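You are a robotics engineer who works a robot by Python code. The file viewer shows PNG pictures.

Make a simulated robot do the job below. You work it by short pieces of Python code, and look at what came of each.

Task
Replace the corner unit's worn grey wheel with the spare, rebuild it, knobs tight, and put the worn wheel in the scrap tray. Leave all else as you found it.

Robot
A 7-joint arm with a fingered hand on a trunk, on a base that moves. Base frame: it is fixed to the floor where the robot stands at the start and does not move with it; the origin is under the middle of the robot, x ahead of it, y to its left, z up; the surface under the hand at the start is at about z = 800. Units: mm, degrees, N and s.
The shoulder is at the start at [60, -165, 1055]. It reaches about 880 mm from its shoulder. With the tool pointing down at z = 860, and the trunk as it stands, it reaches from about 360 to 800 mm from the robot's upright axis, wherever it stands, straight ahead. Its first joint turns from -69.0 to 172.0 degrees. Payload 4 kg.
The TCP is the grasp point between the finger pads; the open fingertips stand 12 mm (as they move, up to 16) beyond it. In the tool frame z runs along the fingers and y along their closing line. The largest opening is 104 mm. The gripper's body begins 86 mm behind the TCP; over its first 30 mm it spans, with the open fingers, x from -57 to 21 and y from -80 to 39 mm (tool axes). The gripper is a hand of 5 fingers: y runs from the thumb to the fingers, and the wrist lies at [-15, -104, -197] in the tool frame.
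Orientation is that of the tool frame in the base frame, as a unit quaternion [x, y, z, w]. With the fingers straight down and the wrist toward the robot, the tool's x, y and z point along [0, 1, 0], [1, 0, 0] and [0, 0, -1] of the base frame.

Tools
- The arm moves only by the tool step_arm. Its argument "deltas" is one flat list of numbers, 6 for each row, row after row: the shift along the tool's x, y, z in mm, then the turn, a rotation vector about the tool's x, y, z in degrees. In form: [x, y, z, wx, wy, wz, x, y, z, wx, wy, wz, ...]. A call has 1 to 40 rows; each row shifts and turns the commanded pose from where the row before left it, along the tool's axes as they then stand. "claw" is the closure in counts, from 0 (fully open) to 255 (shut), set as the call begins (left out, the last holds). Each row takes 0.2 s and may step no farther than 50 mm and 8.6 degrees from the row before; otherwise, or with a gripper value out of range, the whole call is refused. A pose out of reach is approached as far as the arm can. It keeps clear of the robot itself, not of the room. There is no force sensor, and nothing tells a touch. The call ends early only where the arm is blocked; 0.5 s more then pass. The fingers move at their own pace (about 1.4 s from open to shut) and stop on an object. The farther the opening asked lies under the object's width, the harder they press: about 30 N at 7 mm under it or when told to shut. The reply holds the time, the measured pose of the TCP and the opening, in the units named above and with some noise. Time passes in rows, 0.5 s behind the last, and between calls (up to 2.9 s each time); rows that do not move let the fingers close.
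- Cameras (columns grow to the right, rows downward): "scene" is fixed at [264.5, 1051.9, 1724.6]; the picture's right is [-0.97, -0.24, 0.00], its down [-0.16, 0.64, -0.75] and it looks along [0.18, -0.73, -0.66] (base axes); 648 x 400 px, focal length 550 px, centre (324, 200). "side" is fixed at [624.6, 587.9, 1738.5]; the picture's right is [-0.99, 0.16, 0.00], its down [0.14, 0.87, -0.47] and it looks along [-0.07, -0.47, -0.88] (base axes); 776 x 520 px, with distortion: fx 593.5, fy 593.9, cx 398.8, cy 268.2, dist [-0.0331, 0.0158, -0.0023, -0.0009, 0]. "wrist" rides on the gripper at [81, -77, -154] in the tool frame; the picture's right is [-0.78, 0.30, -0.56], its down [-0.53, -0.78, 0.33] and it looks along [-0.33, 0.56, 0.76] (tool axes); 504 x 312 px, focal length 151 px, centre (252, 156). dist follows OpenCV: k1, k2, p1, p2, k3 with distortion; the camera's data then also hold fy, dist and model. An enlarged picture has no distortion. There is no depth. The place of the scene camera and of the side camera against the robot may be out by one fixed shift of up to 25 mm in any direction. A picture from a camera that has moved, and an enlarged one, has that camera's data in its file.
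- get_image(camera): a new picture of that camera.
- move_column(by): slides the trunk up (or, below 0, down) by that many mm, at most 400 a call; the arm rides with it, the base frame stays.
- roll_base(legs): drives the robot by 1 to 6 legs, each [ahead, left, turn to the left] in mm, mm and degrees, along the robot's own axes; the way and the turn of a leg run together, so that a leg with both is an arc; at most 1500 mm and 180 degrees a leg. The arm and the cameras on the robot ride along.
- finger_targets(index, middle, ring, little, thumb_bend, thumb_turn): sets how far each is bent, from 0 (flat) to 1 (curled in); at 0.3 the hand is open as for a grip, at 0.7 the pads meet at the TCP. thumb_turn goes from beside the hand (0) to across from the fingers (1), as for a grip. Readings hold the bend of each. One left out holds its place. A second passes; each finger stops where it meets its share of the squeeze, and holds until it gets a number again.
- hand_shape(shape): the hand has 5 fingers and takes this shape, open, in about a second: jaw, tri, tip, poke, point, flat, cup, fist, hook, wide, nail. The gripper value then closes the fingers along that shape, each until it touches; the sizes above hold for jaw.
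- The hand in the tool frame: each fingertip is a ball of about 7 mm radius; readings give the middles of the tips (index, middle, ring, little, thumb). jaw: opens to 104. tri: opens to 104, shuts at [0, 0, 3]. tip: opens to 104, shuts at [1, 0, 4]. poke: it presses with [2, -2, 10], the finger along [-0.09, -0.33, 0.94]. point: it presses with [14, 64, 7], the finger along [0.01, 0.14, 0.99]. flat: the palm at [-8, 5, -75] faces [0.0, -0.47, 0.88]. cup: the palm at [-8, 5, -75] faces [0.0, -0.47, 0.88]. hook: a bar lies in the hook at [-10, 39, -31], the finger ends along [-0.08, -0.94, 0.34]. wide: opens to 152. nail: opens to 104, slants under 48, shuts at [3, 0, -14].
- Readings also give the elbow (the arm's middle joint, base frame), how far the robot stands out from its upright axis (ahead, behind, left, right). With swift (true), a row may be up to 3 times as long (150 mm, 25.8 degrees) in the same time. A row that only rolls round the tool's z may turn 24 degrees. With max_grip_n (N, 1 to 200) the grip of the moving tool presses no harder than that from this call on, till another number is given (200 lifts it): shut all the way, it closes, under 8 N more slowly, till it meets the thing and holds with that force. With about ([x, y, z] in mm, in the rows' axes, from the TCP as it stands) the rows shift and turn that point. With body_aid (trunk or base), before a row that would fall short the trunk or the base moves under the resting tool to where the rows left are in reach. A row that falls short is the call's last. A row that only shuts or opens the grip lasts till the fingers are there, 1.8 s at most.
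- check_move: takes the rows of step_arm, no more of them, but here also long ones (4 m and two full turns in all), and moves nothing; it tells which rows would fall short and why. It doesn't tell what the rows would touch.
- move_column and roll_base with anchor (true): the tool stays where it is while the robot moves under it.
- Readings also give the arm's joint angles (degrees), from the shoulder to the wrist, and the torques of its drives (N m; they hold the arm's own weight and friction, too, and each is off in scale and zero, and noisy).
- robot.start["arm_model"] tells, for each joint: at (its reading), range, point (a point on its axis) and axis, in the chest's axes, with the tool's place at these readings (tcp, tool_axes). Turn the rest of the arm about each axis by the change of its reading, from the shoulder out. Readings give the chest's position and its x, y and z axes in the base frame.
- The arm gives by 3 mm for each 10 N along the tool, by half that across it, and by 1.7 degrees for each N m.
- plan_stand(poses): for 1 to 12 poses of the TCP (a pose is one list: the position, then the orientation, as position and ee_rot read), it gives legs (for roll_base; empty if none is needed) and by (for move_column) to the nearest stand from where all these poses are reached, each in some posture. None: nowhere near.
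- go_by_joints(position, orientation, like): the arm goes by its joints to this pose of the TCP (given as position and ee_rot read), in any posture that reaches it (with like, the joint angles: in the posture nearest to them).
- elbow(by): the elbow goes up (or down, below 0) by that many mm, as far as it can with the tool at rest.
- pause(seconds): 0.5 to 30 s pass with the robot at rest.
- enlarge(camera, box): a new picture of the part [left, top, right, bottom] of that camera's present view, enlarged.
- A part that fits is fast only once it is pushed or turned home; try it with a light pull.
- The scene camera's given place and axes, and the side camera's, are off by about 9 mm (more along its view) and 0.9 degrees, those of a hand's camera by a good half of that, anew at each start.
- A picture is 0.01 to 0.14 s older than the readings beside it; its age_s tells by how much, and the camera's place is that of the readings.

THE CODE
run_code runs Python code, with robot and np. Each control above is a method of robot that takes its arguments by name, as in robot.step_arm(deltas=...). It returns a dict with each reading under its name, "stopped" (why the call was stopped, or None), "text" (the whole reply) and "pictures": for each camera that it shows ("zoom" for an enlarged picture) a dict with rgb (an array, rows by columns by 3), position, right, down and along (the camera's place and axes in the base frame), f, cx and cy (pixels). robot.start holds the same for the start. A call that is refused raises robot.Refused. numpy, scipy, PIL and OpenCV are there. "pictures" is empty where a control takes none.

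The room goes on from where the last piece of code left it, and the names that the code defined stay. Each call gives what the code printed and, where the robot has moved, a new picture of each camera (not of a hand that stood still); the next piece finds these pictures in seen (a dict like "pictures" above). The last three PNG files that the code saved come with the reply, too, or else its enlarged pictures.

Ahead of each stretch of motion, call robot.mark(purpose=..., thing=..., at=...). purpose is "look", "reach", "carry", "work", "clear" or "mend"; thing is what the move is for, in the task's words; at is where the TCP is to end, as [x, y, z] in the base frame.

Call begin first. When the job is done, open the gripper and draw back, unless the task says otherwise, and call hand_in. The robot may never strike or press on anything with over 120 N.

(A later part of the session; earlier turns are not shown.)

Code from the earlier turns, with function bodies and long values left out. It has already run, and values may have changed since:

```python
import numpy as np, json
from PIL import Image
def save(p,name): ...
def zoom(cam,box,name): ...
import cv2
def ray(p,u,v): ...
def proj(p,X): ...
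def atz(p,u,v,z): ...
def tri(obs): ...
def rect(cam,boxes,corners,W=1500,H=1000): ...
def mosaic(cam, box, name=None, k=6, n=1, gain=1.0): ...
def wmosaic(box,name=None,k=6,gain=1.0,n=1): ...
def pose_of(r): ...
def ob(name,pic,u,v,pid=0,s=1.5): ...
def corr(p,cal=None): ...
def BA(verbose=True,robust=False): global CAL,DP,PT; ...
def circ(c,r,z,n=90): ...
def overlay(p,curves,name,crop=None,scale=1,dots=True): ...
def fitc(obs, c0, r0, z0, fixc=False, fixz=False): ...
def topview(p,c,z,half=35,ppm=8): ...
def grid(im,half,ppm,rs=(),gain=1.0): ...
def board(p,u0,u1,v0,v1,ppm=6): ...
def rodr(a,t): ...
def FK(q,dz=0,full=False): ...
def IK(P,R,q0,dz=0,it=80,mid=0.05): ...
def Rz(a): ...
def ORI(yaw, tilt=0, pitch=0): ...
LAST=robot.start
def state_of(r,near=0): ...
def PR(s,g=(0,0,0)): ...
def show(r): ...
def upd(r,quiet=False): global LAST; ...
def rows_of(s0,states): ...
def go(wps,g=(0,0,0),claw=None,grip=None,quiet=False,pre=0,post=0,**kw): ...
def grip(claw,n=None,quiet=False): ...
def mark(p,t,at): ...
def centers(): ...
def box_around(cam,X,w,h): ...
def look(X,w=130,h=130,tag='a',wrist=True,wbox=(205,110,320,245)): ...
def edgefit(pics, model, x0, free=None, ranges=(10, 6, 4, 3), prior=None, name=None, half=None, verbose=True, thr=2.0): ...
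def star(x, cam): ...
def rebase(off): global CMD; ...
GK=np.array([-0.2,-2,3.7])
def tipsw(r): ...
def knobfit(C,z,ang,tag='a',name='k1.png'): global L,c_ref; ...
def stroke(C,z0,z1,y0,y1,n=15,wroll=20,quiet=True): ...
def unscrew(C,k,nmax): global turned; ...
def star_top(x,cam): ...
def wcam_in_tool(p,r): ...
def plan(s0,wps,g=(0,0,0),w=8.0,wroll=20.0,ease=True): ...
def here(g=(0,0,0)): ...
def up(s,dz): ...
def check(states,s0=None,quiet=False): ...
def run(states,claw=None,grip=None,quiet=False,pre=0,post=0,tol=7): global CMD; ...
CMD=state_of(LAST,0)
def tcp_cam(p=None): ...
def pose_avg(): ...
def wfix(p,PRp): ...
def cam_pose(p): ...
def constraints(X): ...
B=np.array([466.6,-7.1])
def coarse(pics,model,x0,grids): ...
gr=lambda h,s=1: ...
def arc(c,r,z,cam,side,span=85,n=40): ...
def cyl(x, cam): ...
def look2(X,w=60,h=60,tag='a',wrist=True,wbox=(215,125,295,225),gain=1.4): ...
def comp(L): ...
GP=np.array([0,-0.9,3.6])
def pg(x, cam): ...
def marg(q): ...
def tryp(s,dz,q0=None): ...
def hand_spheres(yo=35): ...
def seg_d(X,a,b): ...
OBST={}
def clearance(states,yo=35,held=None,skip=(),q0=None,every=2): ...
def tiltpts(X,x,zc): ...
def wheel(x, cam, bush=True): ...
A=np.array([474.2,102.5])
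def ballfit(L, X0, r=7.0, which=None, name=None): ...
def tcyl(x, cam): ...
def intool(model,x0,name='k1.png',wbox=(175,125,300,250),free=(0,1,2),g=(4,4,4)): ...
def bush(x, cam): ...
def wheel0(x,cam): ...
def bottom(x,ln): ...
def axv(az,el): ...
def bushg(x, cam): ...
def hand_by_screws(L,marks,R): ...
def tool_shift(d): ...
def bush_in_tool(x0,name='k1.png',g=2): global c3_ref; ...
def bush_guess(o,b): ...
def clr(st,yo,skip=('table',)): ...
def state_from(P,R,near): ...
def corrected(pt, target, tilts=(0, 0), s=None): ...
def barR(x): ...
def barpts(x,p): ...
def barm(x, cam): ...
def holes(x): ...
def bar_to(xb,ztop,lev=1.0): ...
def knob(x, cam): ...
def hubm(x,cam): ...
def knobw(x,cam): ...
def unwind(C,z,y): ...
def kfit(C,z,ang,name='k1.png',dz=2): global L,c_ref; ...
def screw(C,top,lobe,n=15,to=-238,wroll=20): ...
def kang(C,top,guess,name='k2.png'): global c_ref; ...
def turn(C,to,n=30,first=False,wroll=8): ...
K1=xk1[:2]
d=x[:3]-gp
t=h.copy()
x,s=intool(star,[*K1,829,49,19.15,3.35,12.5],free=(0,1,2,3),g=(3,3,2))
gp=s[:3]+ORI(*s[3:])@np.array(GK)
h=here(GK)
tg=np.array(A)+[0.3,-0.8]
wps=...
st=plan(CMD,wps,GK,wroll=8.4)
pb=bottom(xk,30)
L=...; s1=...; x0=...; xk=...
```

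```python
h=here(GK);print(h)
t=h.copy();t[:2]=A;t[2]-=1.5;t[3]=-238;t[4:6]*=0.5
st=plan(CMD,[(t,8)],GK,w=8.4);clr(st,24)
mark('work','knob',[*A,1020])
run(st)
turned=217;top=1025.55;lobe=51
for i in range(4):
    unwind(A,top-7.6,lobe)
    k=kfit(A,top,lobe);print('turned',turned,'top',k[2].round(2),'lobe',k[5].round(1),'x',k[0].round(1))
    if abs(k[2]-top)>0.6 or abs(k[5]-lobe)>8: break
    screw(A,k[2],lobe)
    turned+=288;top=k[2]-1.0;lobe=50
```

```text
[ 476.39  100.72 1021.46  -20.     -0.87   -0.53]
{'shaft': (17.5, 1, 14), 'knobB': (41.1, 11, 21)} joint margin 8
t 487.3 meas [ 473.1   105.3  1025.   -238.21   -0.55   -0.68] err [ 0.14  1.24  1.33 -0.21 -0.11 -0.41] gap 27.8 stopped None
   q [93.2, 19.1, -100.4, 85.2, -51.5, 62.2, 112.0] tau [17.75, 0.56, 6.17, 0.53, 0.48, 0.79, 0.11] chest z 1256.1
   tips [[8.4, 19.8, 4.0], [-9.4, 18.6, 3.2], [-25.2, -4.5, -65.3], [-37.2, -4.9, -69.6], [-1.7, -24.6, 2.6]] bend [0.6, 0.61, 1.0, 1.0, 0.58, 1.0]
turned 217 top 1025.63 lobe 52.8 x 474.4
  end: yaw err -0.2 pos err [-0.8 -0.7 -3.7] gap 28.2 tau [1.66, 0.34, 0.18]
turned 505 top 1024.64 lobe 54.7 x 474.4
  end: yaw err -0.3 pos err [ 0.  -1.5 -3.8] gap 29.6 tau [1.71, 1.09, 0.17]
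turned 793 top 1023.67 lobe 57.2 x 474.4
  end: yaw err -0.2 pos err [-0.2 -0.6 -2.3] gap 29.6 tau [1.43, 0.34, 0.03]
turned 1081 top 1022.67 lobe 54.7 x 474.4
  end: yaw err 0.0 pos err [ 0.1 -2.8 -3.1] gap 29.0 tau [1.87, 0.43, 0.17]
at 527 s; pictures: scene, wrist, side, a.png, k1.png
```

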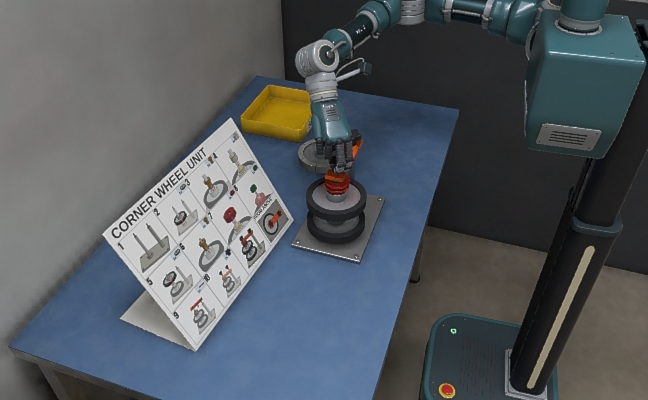

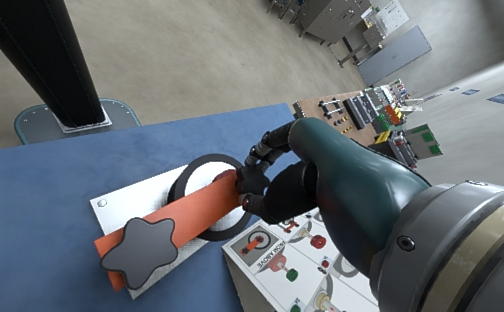

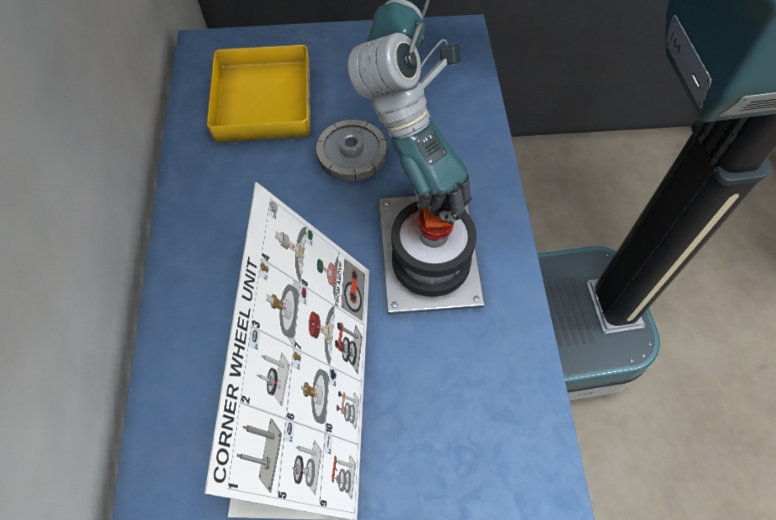

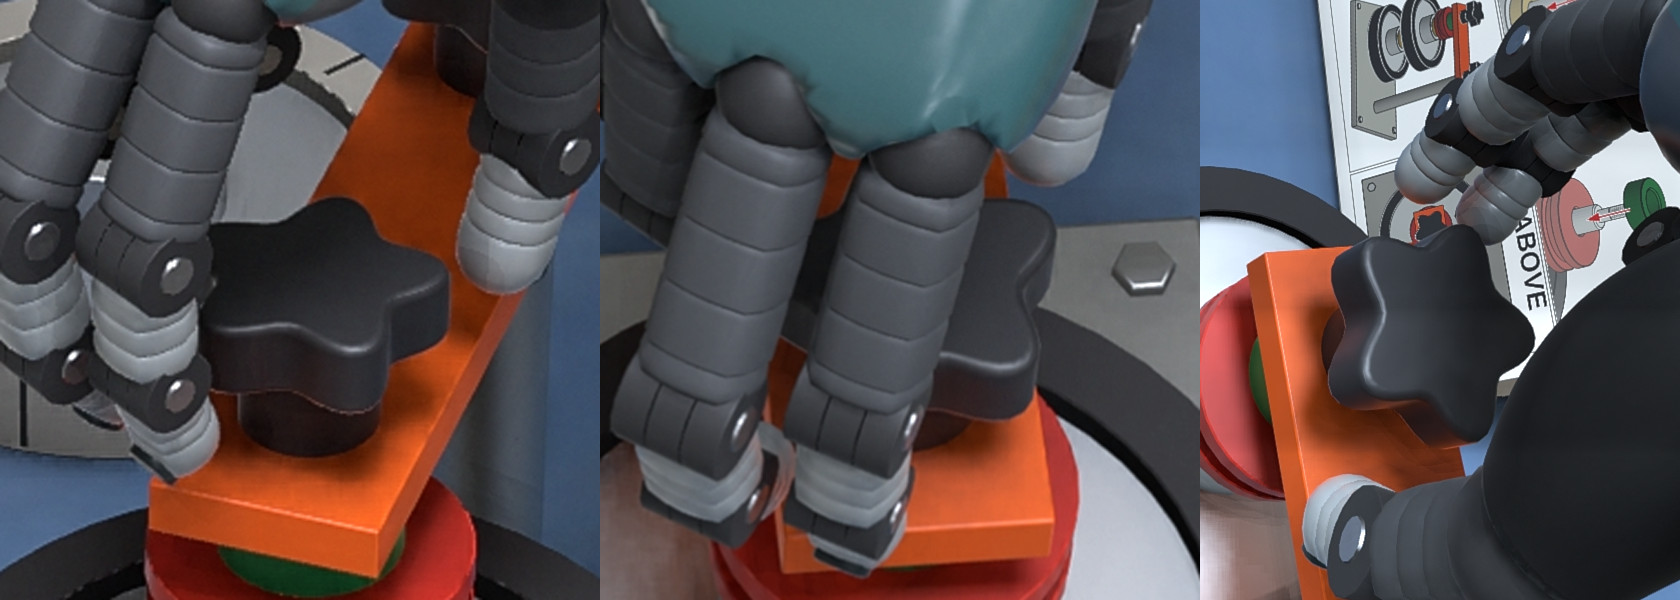

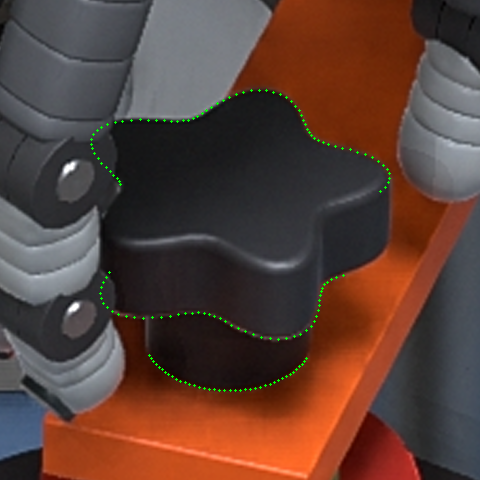

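```python
unwind(A,top-7.0,53)
k=kfit(A,top,54);print('top',k[2].round(2),'lobe',k[5].round(1))
y=-85;lag=turn(A,y,first=True,wroll=12);prev=y+lag
Cc=np.array(A)+[0.8,0.3]
for i in range(7):
    y-=14 if lag<7 else 10
    lag=turn(Cc,y);adv=prev-(y+lag);prev=y+lag
    if adv<3 or lag>19: break
k=kfit(A,1021.0,y+lag);print(k)
print(edgefit(L[:1],star,[*A,1021,k[5],19.15,3.35,12.5],free=[0,2,3],ranges=(5,3,2),verbose=False))
```

```text
top 1021.66 lobe 55.6
hand cmd -85 meas -84.9 knob -76.1 lag 8.8 gap 21.9 tau [1.87, 2.97, -0.12] tips [[12.6, 14.1, 3.3], [-7.3, 22.0, 4.0], [-2.2, -21.4, 1.8]] err [ 1.6  2.1 -3.9]
hand cmd -95 meas -94.4 knob -86.5 lag 7.9 gap 21.9 tau [2.27, 2.88, -0.06] tips [[11.1, 14.4, 3.4], [-7.3, 22.0, 4.0], [-2.2, -21.4, 1.8]] err [ 1.2  2.  -3.8]
hand cmd -105 meas -104.2 knob -96.8 lag 7.4 gap 21.5 tau [2.65, 2.6, 0.11] tips [[10.1, 14.3, 3.2], [-8.5, 20.8, 4.2], [-3.2, -20.5, 2.2]] err [ 1.9  0.8 -3.9]
hand cmd -115 meas -113.8 knob -105.4 lag 8.4 gap 20.8 tau [2.83, 2.43, 0.34] tips [[10.1, 14.3, 3.2], [-8.5, 20.8, 4.2], [-3.2, -20.5, 2.2]] err [ 3.2 -0.  -4. ]
hand cmd -125 meas -123.3 knob -113.1 lag 10.2 gap 18.0 tau [3.44, 2.18, 0.42] tips [[7.4, 13.9, 4.2], [-10.4, 17.3, 3.6], [-3.9, -20.5, 1.7]] err [ 3.2 -0.8 -4. ]
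hand cmd -135 meas -133.6 knob -115.7 lag 18.0 gap 13.3 tau [3.16, 1.6, 0.57] tips [[11.3, 11.8, 4.1], [-10.4, 17.1, 3.9], [-6.6, -20.0, 2.2]] err [ 2.8  0.2 -3.6]
[ 474.3   102.5  1021.11    0.      0.   -116.28   11.95   28.9 ]
[ 474.3   102.5  1021.03 -116.21   19.15    3.35   12.5 ]
at 543 s; pictures: scene, wrist, side, k2.png, a.png, k1.png
```

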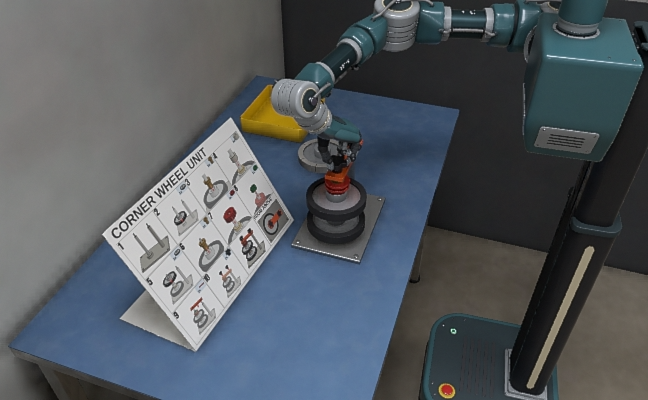

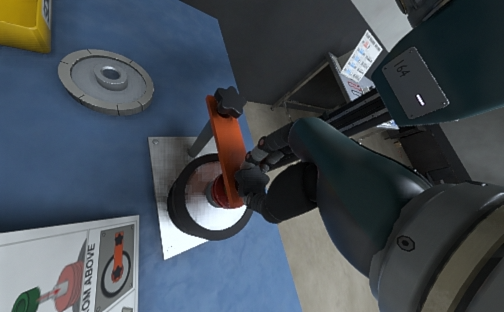

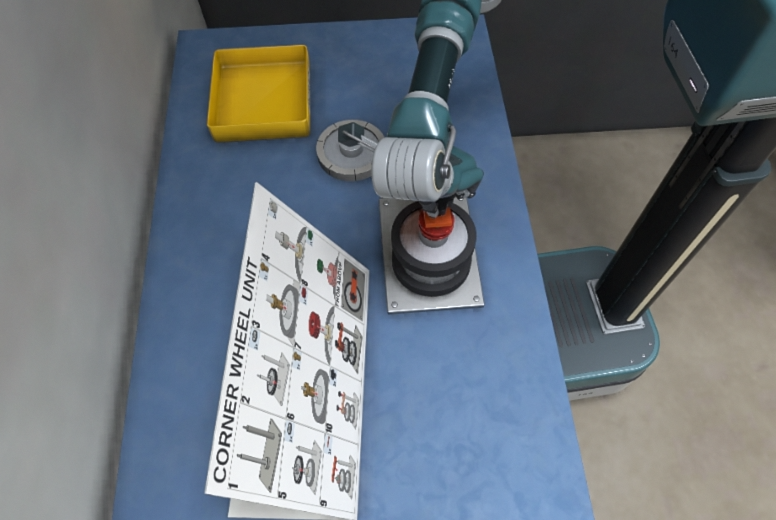

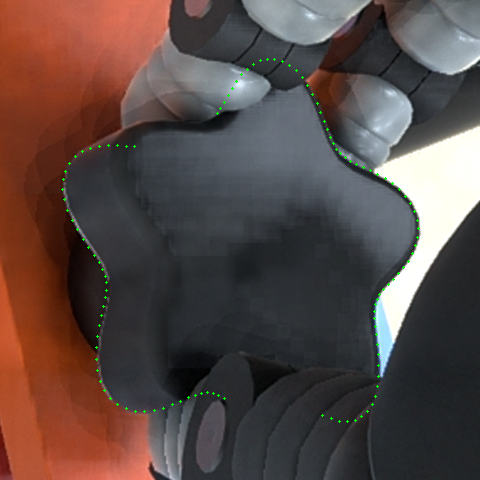

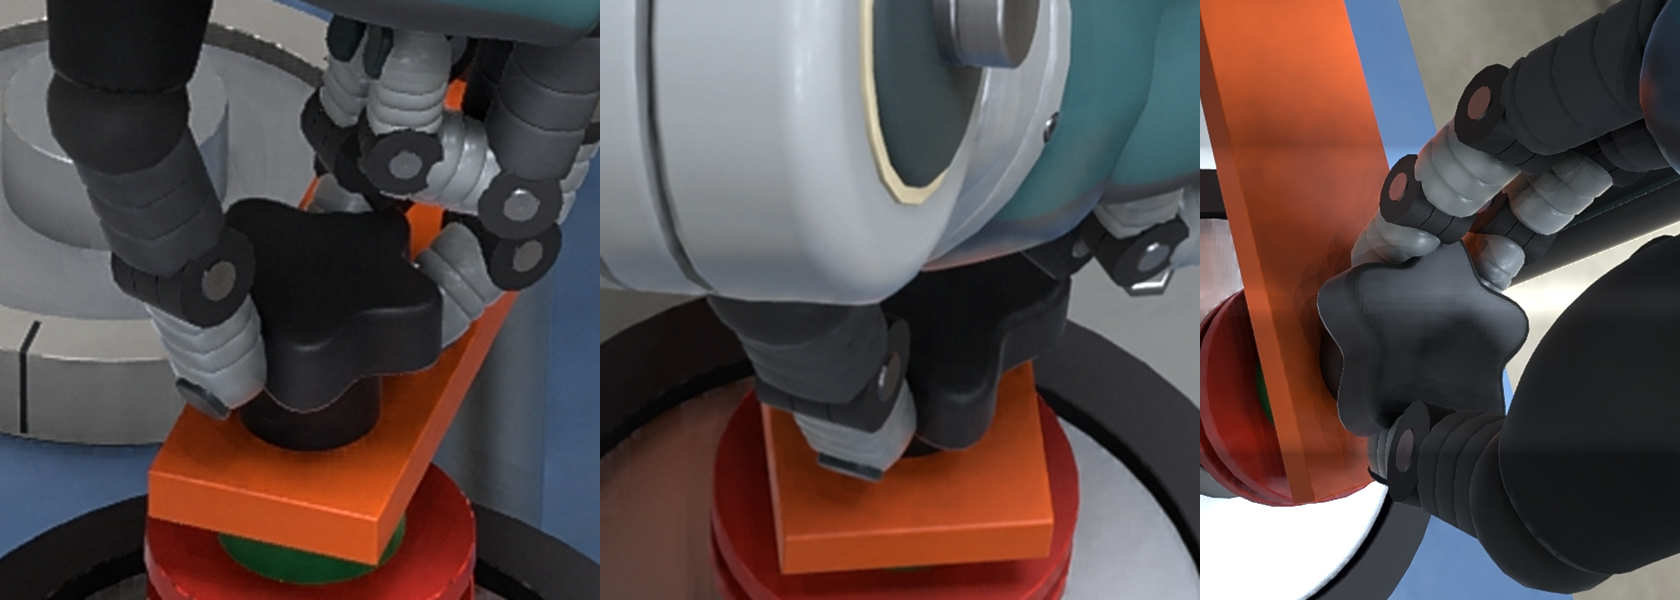

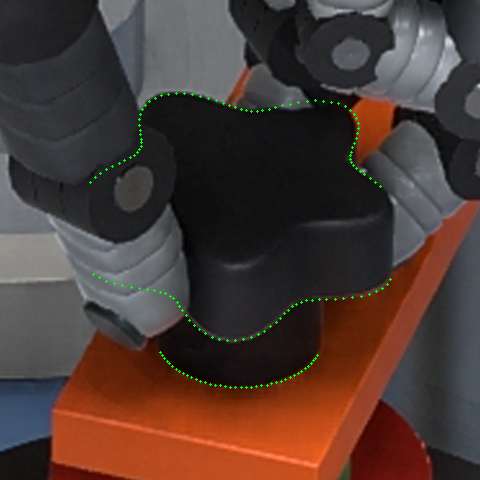

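```python
h=here(GP);print(h)
OBST['knobA']=(A[0],A[1],23,1021.5)
PWc=np.array([584.7,-181.1]);tg=PWc+[0.5,-1.0]
wps=[([h[0],h[1],1062,-122,0,0],16,22),([560,-60,1062,-75,0,0],40,50),([*tg,970,-45,0,0],40,50),([*tg,866,-45,0,0],22)]
st=plan(CMD,wps,GP,wroll=8.4);print(len(st))
c=clr(st,40)
if check(st) and min(v[0] for k,v in c.items())>2:
    mark('clear','knob',[h[0],h[1],1062])
    grip(98)
    k=kfit(A,1021.1,-115,name=None);print('after release',k)
    mark('reach','worn grey wheel',[*tg,835])
    run(st)
    c_ref=PWc
    x,s=intool(wheel0,[*tg,841.8,0,0],wbox=(150,110,330,290));gp=s[:3]+ORI(*s[3:])@np.array(GP)
    print(x,s,'gp',gp,x[:3]-gp)
    L=look2([*PWc,845],w=80,h=70,tag='a')
```

```text
[ 474.36  101.88 1014.12 -135.      0.      0.  ]
19
{'post': (59.9, 4, 24), 'shaft': (31.5, 0, 14), 'worn': (32.6, 18, 20), 'wornhub': (21.6, 18, 14), 'knobB': (35.4, 4, 24), 'knobA': (8.8, 0, 14), 'tray': (40.2, 18, 21)} joint margin 6
check: every row is in reach
t 544.6 meas [ 471.7   102.7  1014.7  -134.92    0.11    0.04] err [-2.03  1.46 -3.02  0.08  0.11  0.04] gap 65.0 stopped None
   q [92.2, -7.7, -100.9, 61.1, -67.8, 115.2, 25.2] tau [20.21, 0.38, 7.16, -1.13, 0.33, 0.78, -0.13] chest z 1250.6
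   tips [[9.1, 38.4, 4.0], [-9.2, 39.0, 4.0], [-24.9, -7.0, -55.5], [-34.9, -7.2, -61.9], [0.0, -40.3, 3.2]] bend [0.45, 0.45, 0.95, 0.96, 0.45, 0.99]
after release [ 474.45  102.5  1021.3     0.      0.   -115.35   11.95   28.9 ]
t 548.8 meas [ 583.8  -183.6   866.    -44.72    0.03    0.36] err [-2.04 -0.86 -3.6   0.28  0.03  0.36] gap 64.6 stopped None
   q [91.6, 33.7, -125.6, 94.7, -129.3, 71.2, -56.6] tau [19.51, -0.43, 7.23, -0.82, -0.44, 0.51, -0.06] chest z 1252.2
   tips [[9.1, 38.4, 4.0], [-9.2, 39.0, 4.0], [-24.9, -7.0, -55.5], [-34.9, -7.2, -61.9], [0.0, -40.3, 3.2]] bend [0.45, 0.45, 0.95, 0.96, 0.45, 0.99]
[ 585.62 -181.7   840.9     0.      0.  ] [ 583.41 -183.3   865.87  -44.73    0.09    0.35] gp [ 582.76 -182.65  862.28] [  2.86   0.95 -21.37]
at 549 s; pictures: scene, wrist, side, k1.png, a.png
```

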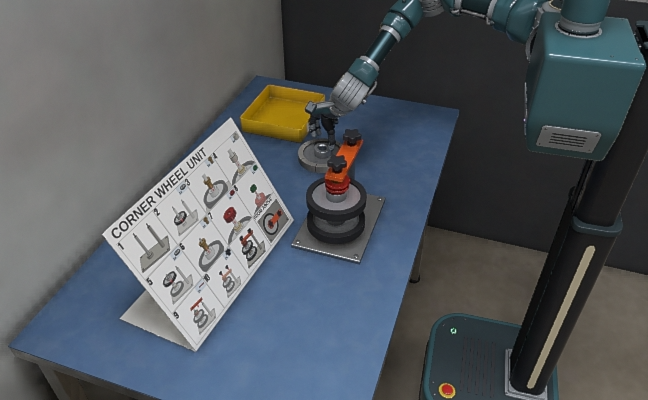

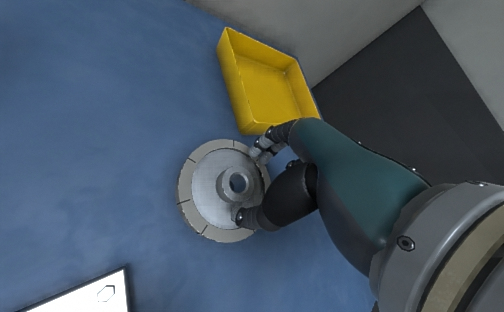

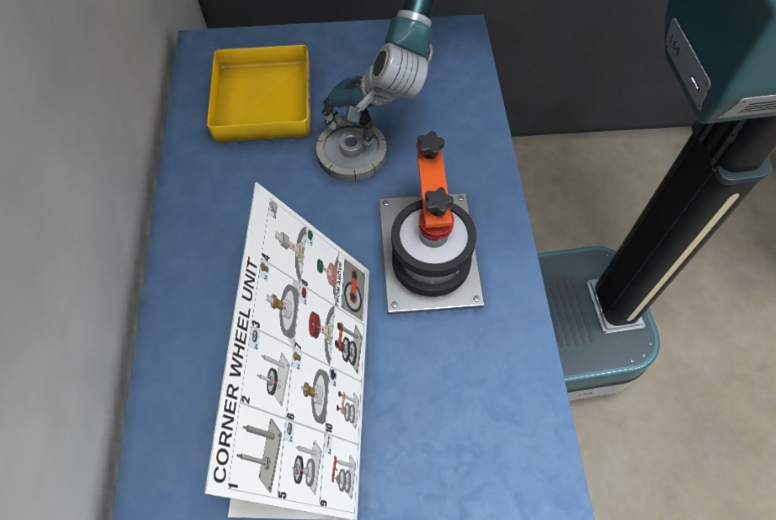

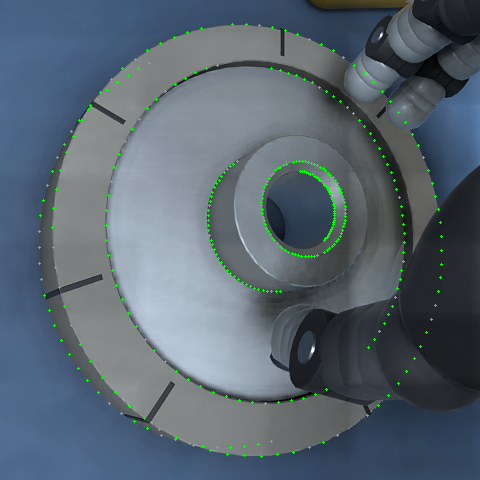

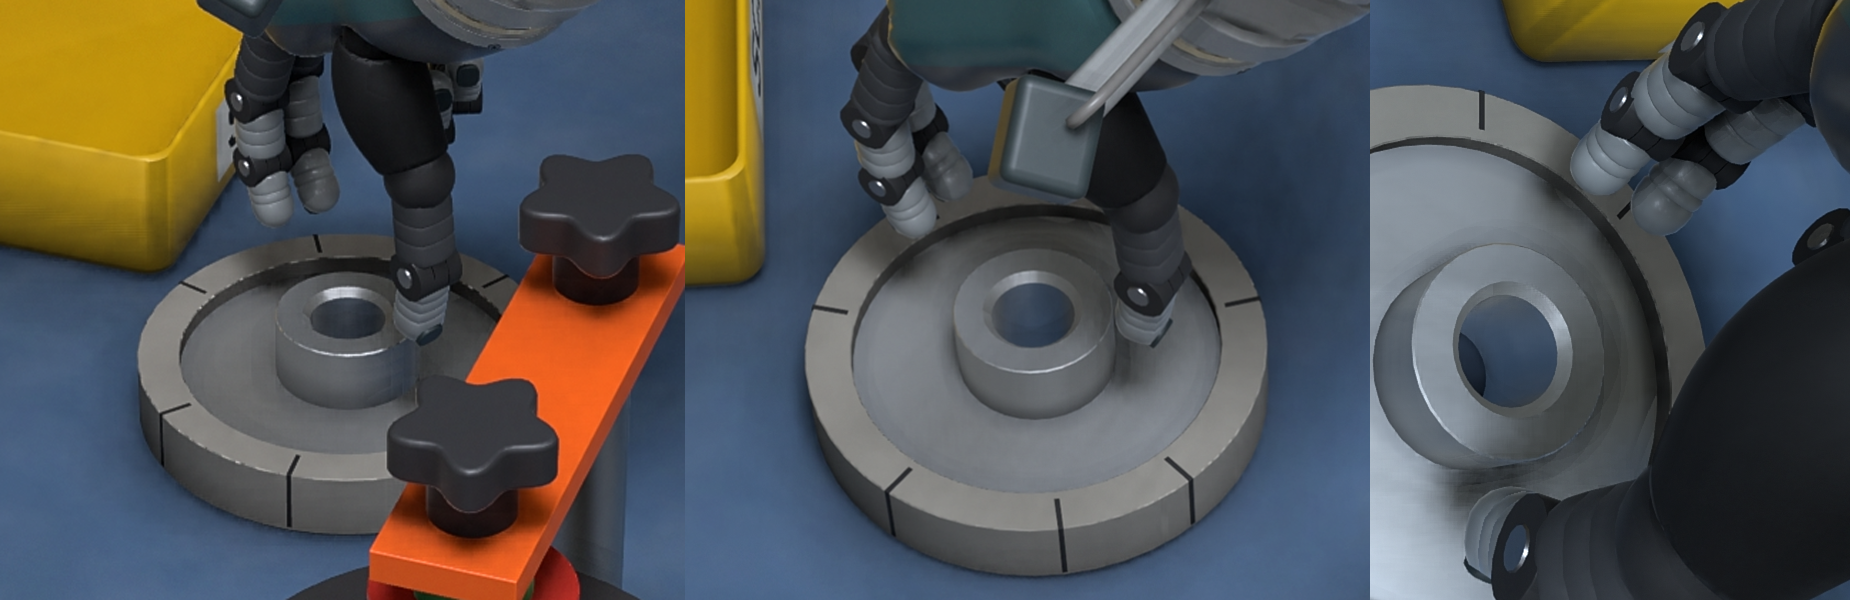

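```python
h=here(GP);t=h.copy();t[:3]+=[2.6,0.9,-31.3]
go([(up(t,13),12,6),(t,7)],GP,quiet=True)
grip(255,25)
x,s=intool(wheel0,[*(x[:2]),841.3,0,0],wbox=(150,110,330,290));gp=s[:3]+ORI(*s[3:])@np.array(GP)
d=x[:3]-gp;print(d,LAST['finger_gap'])
OBST.pop('worn',None);OBST.pop('wornhub',None)
TRc=np.array([755.,-350.]);h=here(GP)
wps=[(up(h,92),20,22),([*TRc,924,-45,0,0],30,22),([*TRc,845,-45,0,0],14)]
st=plan(CMD,wps,GP,wroll=8.4);print(len(st));c=clr(st,28)
G=np.array([s_[:3]+ORI(*s_[3:])@np.array(GP) for s_ in st]);T=np.array([v[:2] for k,v in OBST.items() if k.startswith('tray')])
print([(round(np.hypot(*(T-g[:2]).T).min()-70),round(g[2]-33-852)) for g in G])
if 7<d[2]<14 and 30<LAST['finger_gap']<40 and check(st):
    mark('carry','worn grey wheel',[*TRc,838])
    run(st)
    c_ref=TRc
    L=look2([*TRc,835],w=130,h=100,tag='a',wrist=False)
    x0=coarse(L[1:2],wheel0,[*TRc,853,0,0],{0:gr(6,2),1:gr(6,2)})
    xw=edgefit(L[:2],wheel0,x0,name='k1.png')
```

```text
t 552.2 meas [ 587.4  -181.2   833.2   -44.72    0.13    0.32] err [-1.04  0.64 -5.1   0.28  0.13  0.32] gap 36.8 stopped None
   q [87.6, 31.6, -126.0, 90.5, -131.4, 69.0, -55.2] tau [19.71, 0.32, 7.19, -0.86, -0.4, 0.64, -0.21] chest z 1252.2
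   tips [[9.2, 26.0, 3.6], [-8.7, 26.1, 4.1], [-24.8, -6.6, -60.1], [-35.6, -6.3, -66.3], [0.7, -29.4, 2.8]] bend [0.56, 0.56, 0.98, 0.99, 0.55, 1.0]
[-0.08 -1.04 10.78] 36.8
20
{'knobB': (38.3, 1, 5), 'tray': (43.4, 1, 21)} joint margin 18
[(27, -46), (27, -32), (27, -13), (27, 6), (27, 26), (11, 41), (-17, 41), (-44, 41), (-59, 41), (-51, 40), (-31, 40), (-9, 40), (14, 39), (26, 28), (27, 13), (27, 0), (27, -14), (27, -27), (27, -37), (27, -40)]
check: every row is in reach
t 556.7 meas [ 757.7  -349.7   843.3   -44.72    0.3     0.12] err [ 2.06  0.94 -5.3   0.28  0.3   0.12] gap 34.4 stopped None
   q [76.4, 21.7, -114.9, 25.2, -105.4, 44.9, -111.4] tau [27.59, 1.91, 4.15, -3.77, -0.77, -0.46, 0.01] chest z 1251.8
   tips [[8.9, 26.2, 4.7], [-8.7, 26.1, 4.1], [-25.3, -4.5, -64.8], [-36.8, -6.1, -69.4], [0.7, -29.4, 2.8]] bend [0.56, 0.56, 1.0, 1.0, 0.55, 1.0]
fit [ 753.98 -348.73  851.03   -0.54    0.21] med res 0.45
at 557 s; pictures: scene, wrist, side, a.png, k1.png
```

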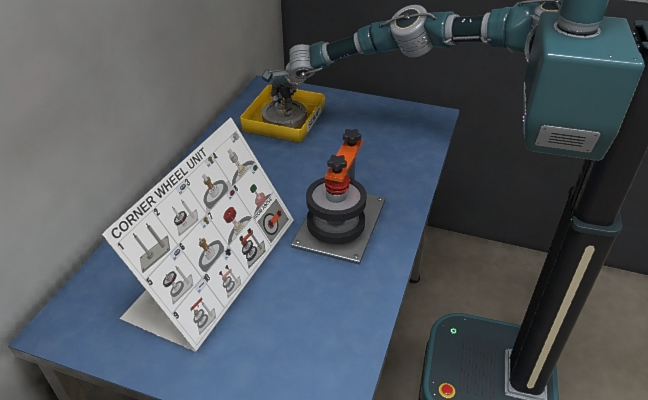

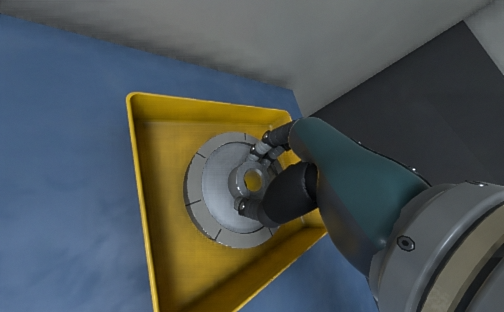

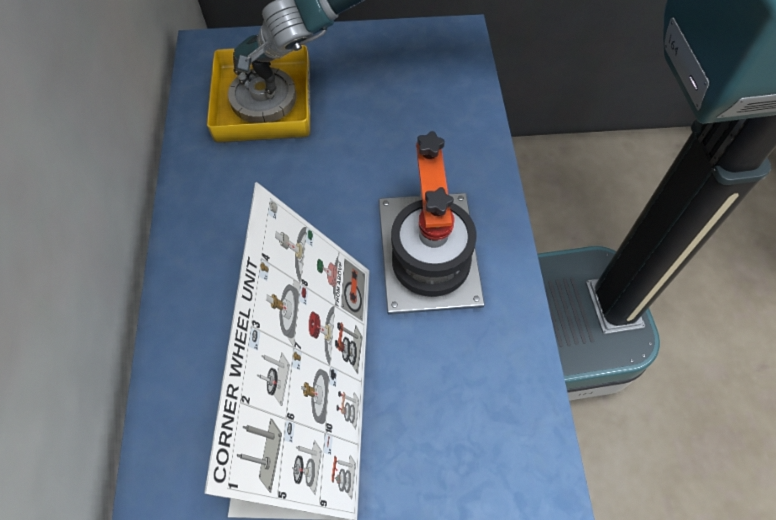

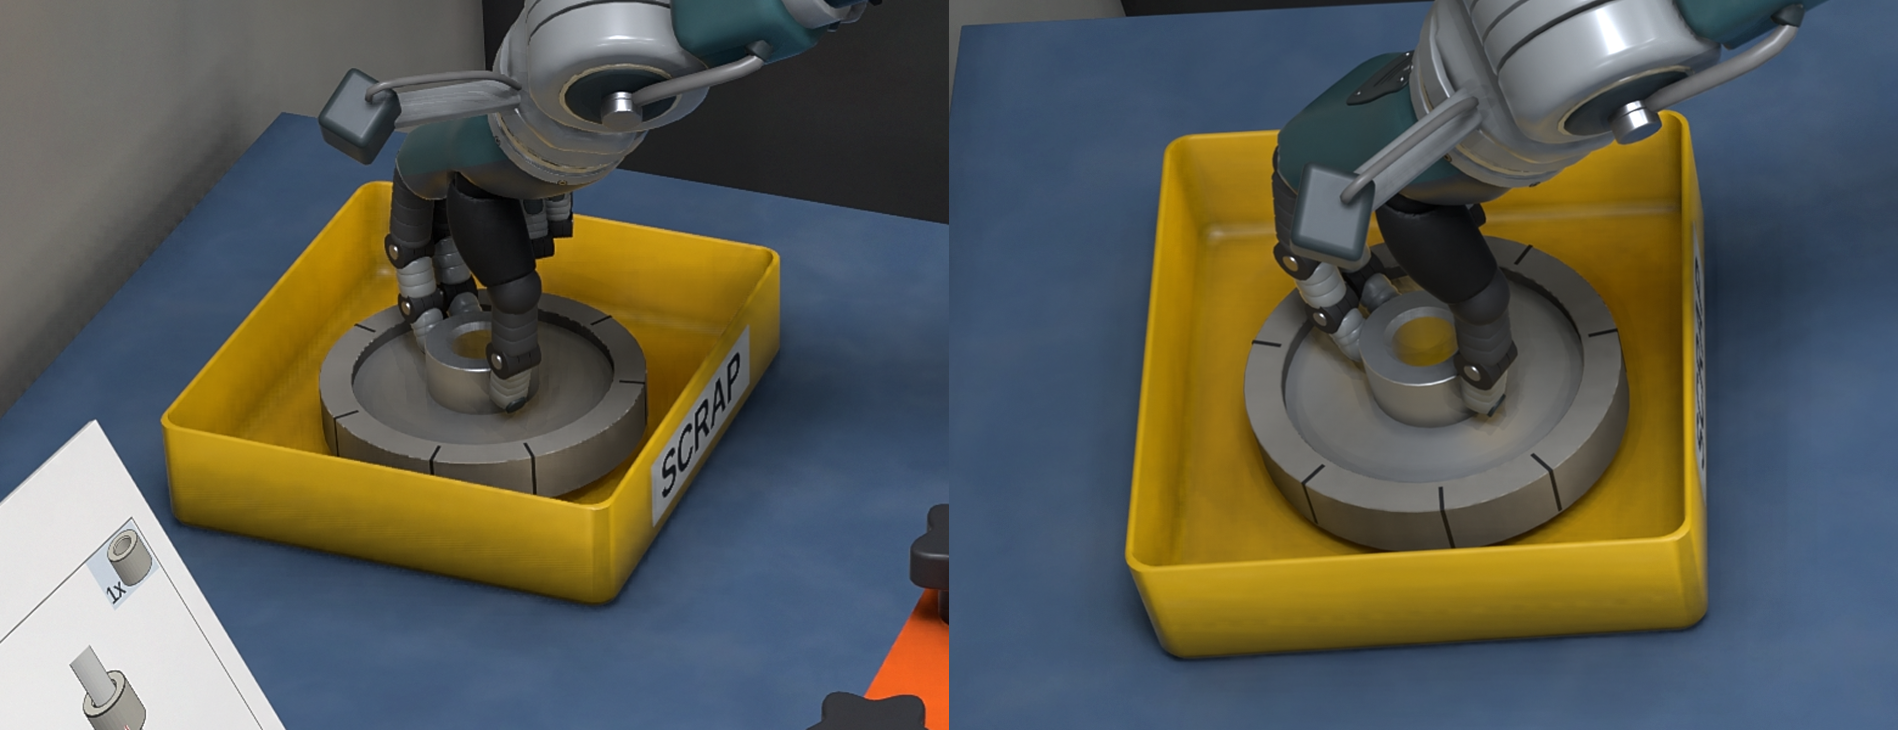

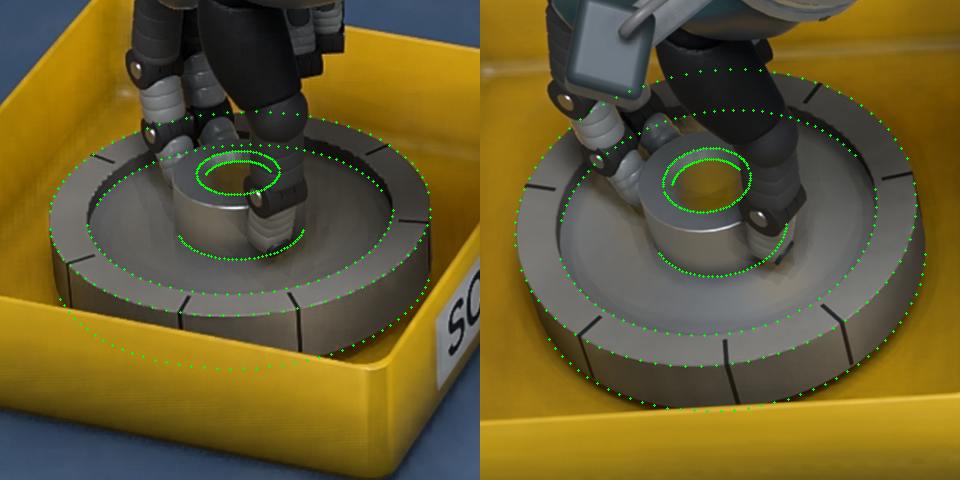

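```python
go([(up(CMD,-6),2.5)])
L=look2([*TRc,835],w=130,h=100,tag='a',wrist=False)
xw=edgefit(L[:2],wheel0,[*xw[:2],845.5,0,0])
go([(up(CMD,-2.5),2)],claw=255,grip=10)
L=look2([*TRc,835],w=130,h=100,tag='a',wrist=False)
xw=edgefit(L[:2],wheel0,[*xw[:2],xw[2]-1,0,0],name='k1.png')
```

```text
t 558.0 meas [ 756.6  -351.3   838.7   -44.72    0.36   -0.03] err [ 0.96 -0.66 -3.9   0.28  0.36 -0.03] gap 34.5 stopped None
   q [75.2, 20.5, -114.3, 22.4, -104.8, 44.2, -112.8] tau [24.4, 1.36, 3.81, -3.16, -0.48, -0.41, -0.03] chest z 1250.9
   tips [[8.9, 26.2, 4.7], [-8.7, 26.1, 4.1], [-25.3, -4.5, -64.8], [-36.8, -6.1, -69.4], [0.7, -29.4, 2.8]] bend [0.56, 0.56, 1.0, 1.0, 0.55, 1.0]
fit [ 753.96 -348.9   845.78   -0.05   -0.01] med res 0.33
t 559.0 meas [ 757.   -351.2   838.3   -44.82    0.32   -0.13] err [ 1.36 -0.56 -1.8   0.18  0.32 -0.13] gap 39.1 stopped None
   q [74.8, 19.7, -114.0, 20.7, -104.3, 44.1, -113.8] tau [20.72, 0.09, 3.43, -2.22, 0.01, -0.02, -0.17] chest z 1251.8
   tips [[8.0, 26.1, 3.0], [-8.7, 26.1, 4.1], [-25.3, -4.5, -64.8], [-36.8, -6.1, -69.4], [0.7, -29.4, 2.8]] bend [0.56, 0.55, 1.0, 1.0, 0.55, 1.0]
fit [ 753.95 -348.82  845.82   -0.03   -0.02] med res 0.46
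at 559 s; pictures: scene, wrist, side, a.png, k1.png
```

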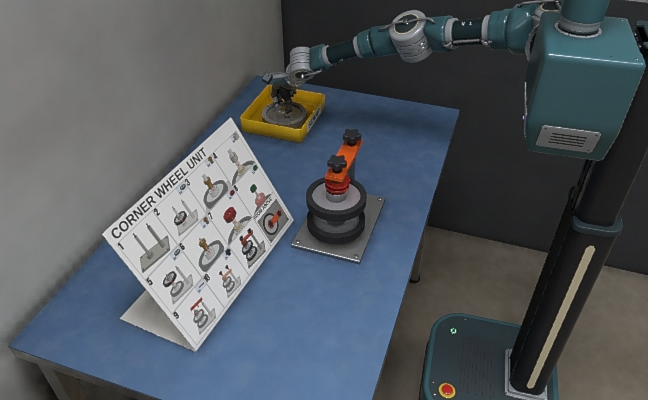

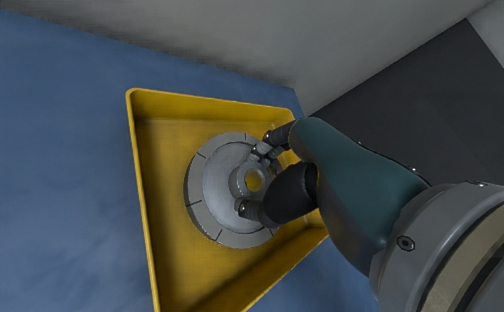

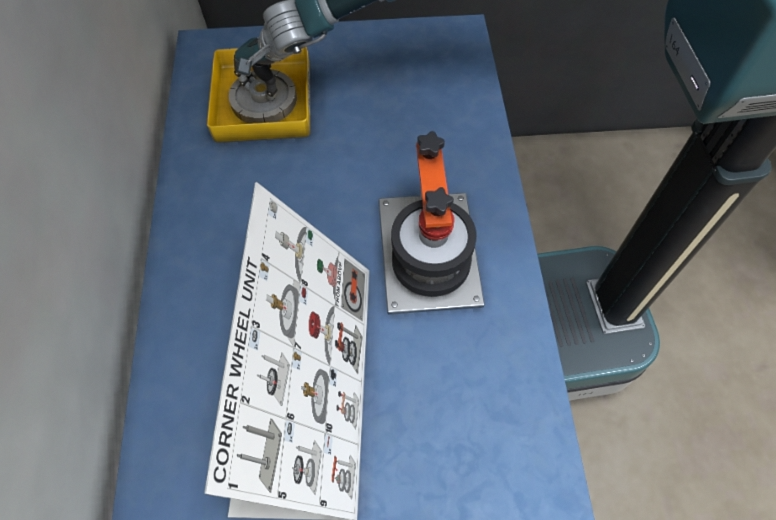

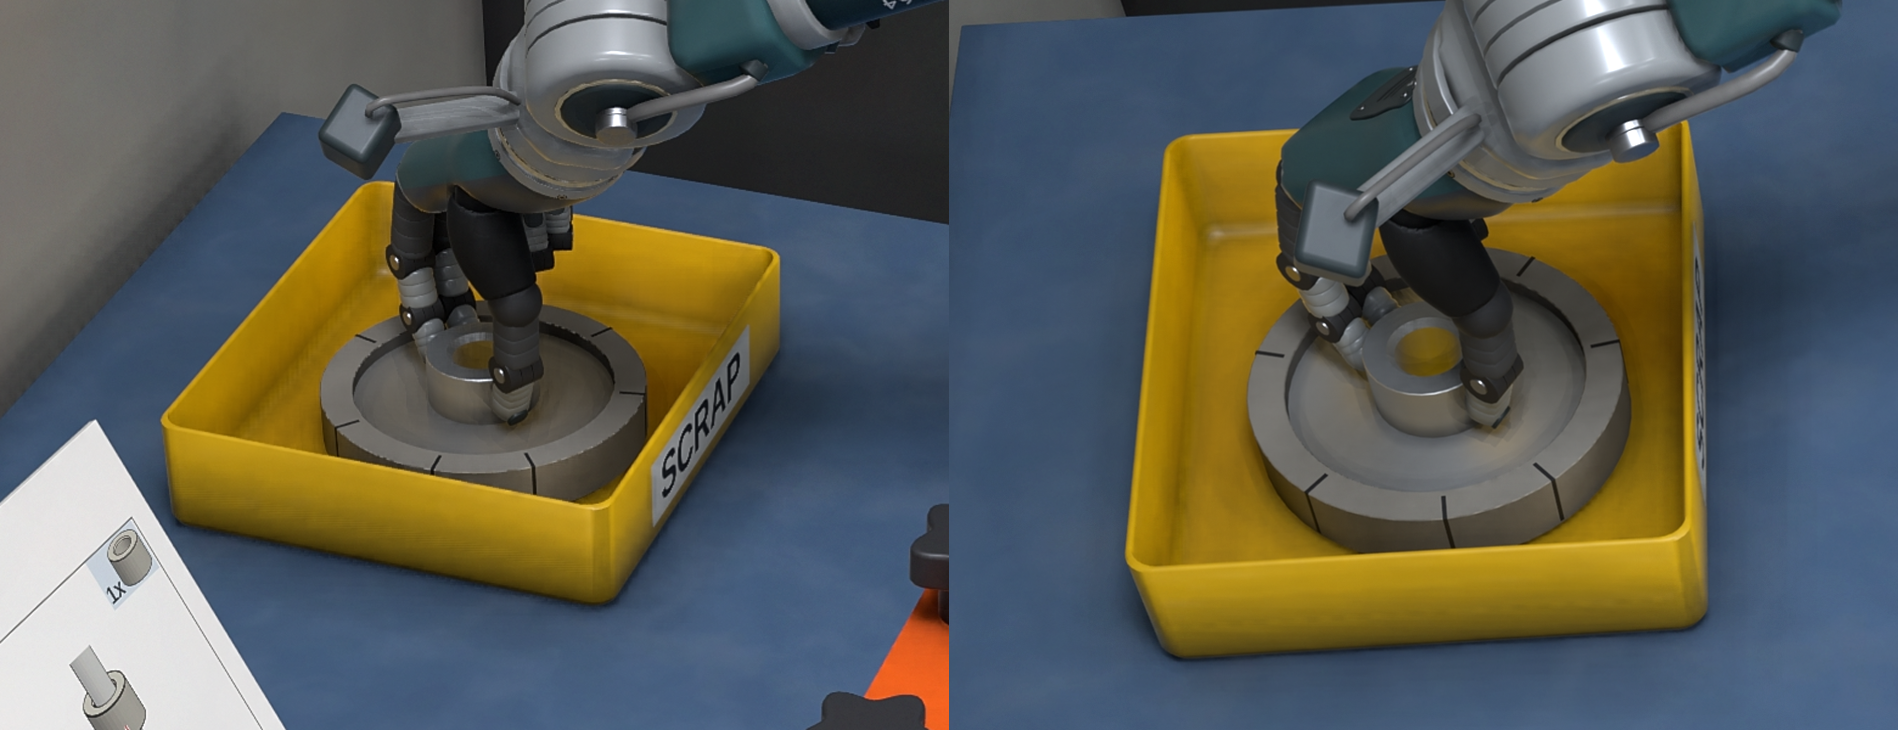

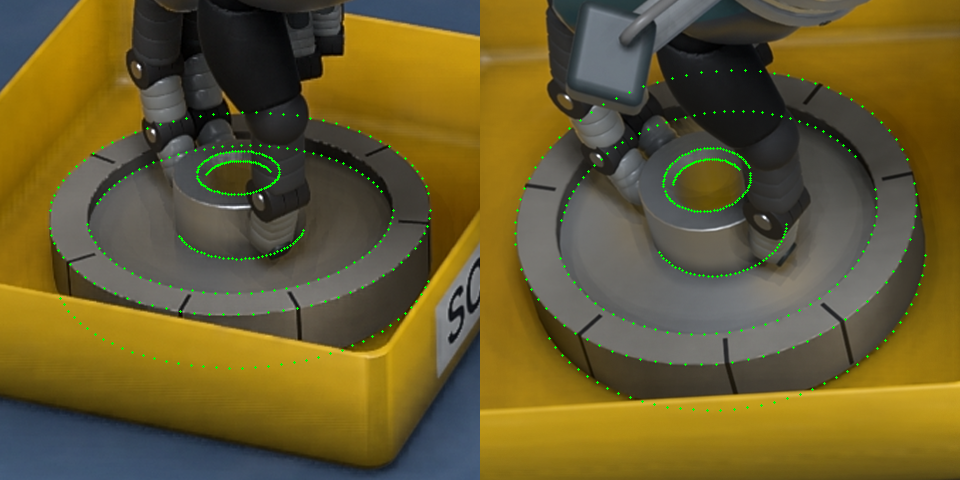

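```python
h=here(GP)
st1=plan(CMD,[(up(h,100),22,40),([600,-340,1030,-40,0,0],40)],GP,wroll=8.4)
c=clr(st1,45)
if check(st1):
    mark('clear','worn grey wheel',[600,-340,1034])
    grip(85,quiet=True)
    run(st1)
    c_ref=TRc
    L=look2([*TRc,835],w=130,h=100,tag='b',wrist=False)
    xw=edgefit(L[:2],wheel0,xw)
    L=look2([470,60,915],w=110,h=130,tag='a',wrist=False)
    for C,an in ((A,-115),(B,-111)):
        c_ref=np.array(C);Lk=look2([*C,1010],w=45,h=45,tag='tmpk',wrist=False)
        edgefit(Lk[:2],knob,[*C,1021.2,0,0,an,11.95,28.9],free=[0,1,2,3,4,5],ranges=(5,3,2))
    c_ref=np.array(A)
    edgefit(L[:2],wheel0,[*A,939.1,0,0],free=[0,1,2],ranges=(5,3,2))
    im0=np.hstack([cv2.resize(robot.start['pictures'][c]['rgb'],None,fx=f_,fy=f_) for c,f_ in (('scene',1.3),('side',1.0))])
    im1=np.hstack([cv2.resize(robot.get_image(camera=c)['pictures'][c]['rgb'],None,fx=f_,fy=f_) for c,f_ in (('scene',1.3),('side',1.0))])
    Image.fromarray(np.vstack([im0,im1])).save('cmp.png')
    look2([*TRc,835],w=130,h=100,tag='b',wrist=False);L=look2([470,60,915],w=110,h=130,tag='a',wrist=False)
```

```text
{'tray': (33.4, 0, 21)} joint margin 17
check: every row is in reach
t 563.6 meas [ 600.4  -341.   1026.5   -39.69    0.46   -0.09] err [-0.29 -0.42 -7.1   0.31  0.46 -0.09] gap 68.9 stopped None
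   q [111.3, 58.3, -122.8, 98.2, -119.8, 68.4, -91.9] tau [16.81, -3.99, 8.71, -2.08, -0.54, 0.13, -0.12] chest z 1248.5
   tips [[8.6, 40.5, 3.9], [-9.3, 42.1, 4.7], [-24.6, -6.7, -54.4], [-36.0, -8.8, -61.6], [-0.2, -42.7, 2.7]] bend [0.44, 0.43, 0.95, 0.96, 0.43, 0.99]
t 563.6 meas [ 600.4  -341.   1026.5   -39.69    0.46   -0.09] err [-0.29 -0.42 -7.1   0.31  0.46 -0.09] gap 68.9 stopped None
   q [111.3, 58.3, -122.8, 98.2, -119.8, 68.4, -91.9] tau [16.81, -3.99, 8.71, -2.08, -0.54, 0.13, -0.12] chest z 1248.5
   tips [[8.6, 40.5, 3.9], [-9.3, 42.1, 4.7], [-24.6, -6.7, -54.4], [-36.0, -8.8, -61.6], [-0.2, -42.7, 2.7]] bend [0.44, 0.43, 0.95, 0.96, 0.43, 0.99]
Traceback (most recent call last):
  File "code142", line 7, in <module>
    run(st1)
    ~~~^^^^^
  File "code33", line 21, in run
    if np.linalg.norm(np.array(r['position'])-CMD[:3])>tol: show(r);raise RuntimeError('off the commanded pose')
                                                                    ^^^^^^^^^^^^^^^^^^^^^^^^^^^^^^^^^^^^^^^^^^^^
RuntimeError: off the commanded pose
at 564 s; pictures: scene, wrist, side
```

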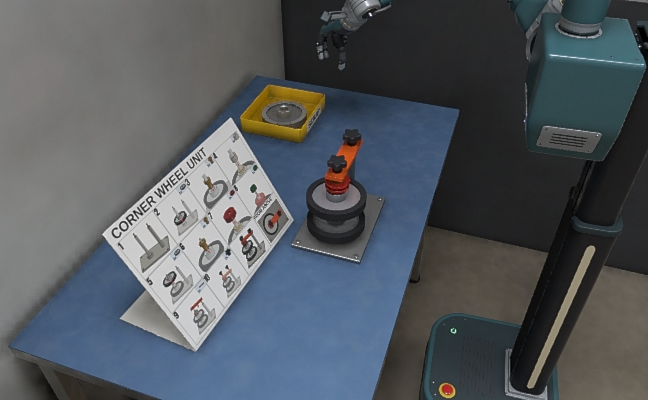

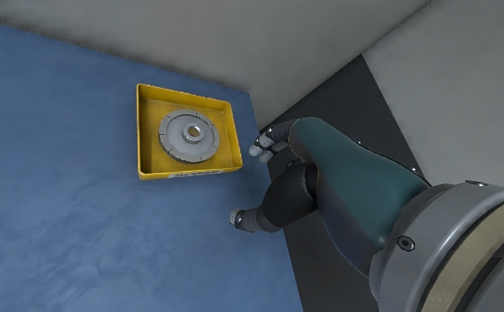

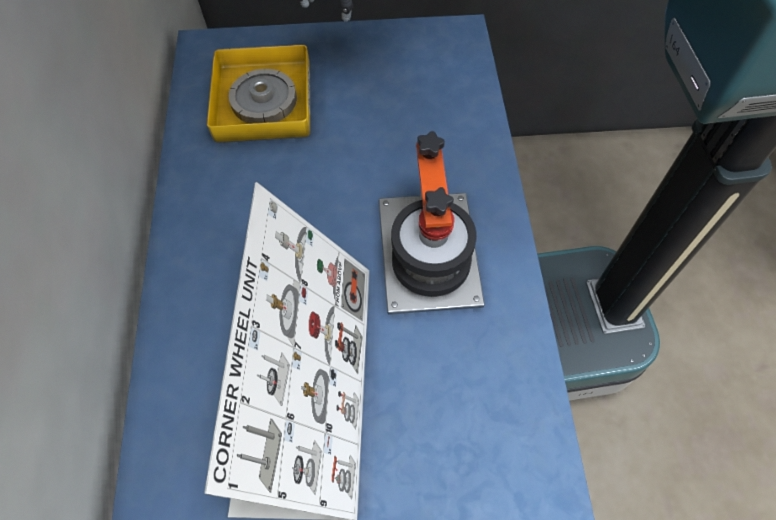

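```python
c_ref=TRc
L=look2([*TRc,835],w=130,h=100,tag='b',wrist=False)
xw=edgefit(L[:2],wheel0,xw)
for C,an in ((A,-115),(B,-111)):
    c_ref=np.array(C);Lk=look2([*C,1010],w=45,h=45,tag='tmpk',wrist=False)
    edgefit(Lk[:2],knob,[*C,1021.2,0,0,an,11.95,28.9],free=[0,1,2,3,4,5],ranges=(5,3,2))
im0=np.hstack([cv2.resize(robot.start['pictures'][c]['rgb'],None,fx=f_,fy=f_) for c,f_ in (('scene',1.3),('side',1.0))])
im1=np.hstack([cv2.resize(robot.get_image(camera=c)['pictures'][c]['rgb'],None,fx=f_,fy=f_) for c,f_ in (('scene',1.3),('side',1.0))])
Image.fromarray(np.vstack([im0,im1])).save('cmp.png')
look2([*TRc,835],w=130,h=100,tag='b',wrist=False);L=look2([470,60,915],w=110,h=130,tag='a',wrist=False)
c_ref=np.array(A)
def rim(x,cam): return wheel(x,cam,False)[1:4]
edgefit(L[:2],rim,[*A,939.1,0,0],free=[0,1,2],ranges=(5,3,2))
edgefit(L[:2],rim,[*A,869.4,0,0],free=[0,1,2],ranges=(5,3,2))
```

```text
fit [ 753.94 -348.77  845.88   -0.05    0.04] med res 0.03
fit [ 474.21  102.73 1021.64   -0.1    -0.51 -114.76   11.95   28.9 ] med res 0.05
fit [ 466.38   -6.4  1021.84   -0.4    -0.03 -110.29   11.95   28.9 ] med res 0.03
fit [475.34 101.97 939.48   0.     0.  ] med res 0.49
fit [474.87 102.88 869.31   0.     0.  ] med res 0.47
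at 564 s; pictures: cmp.png, b.png, a.png
```

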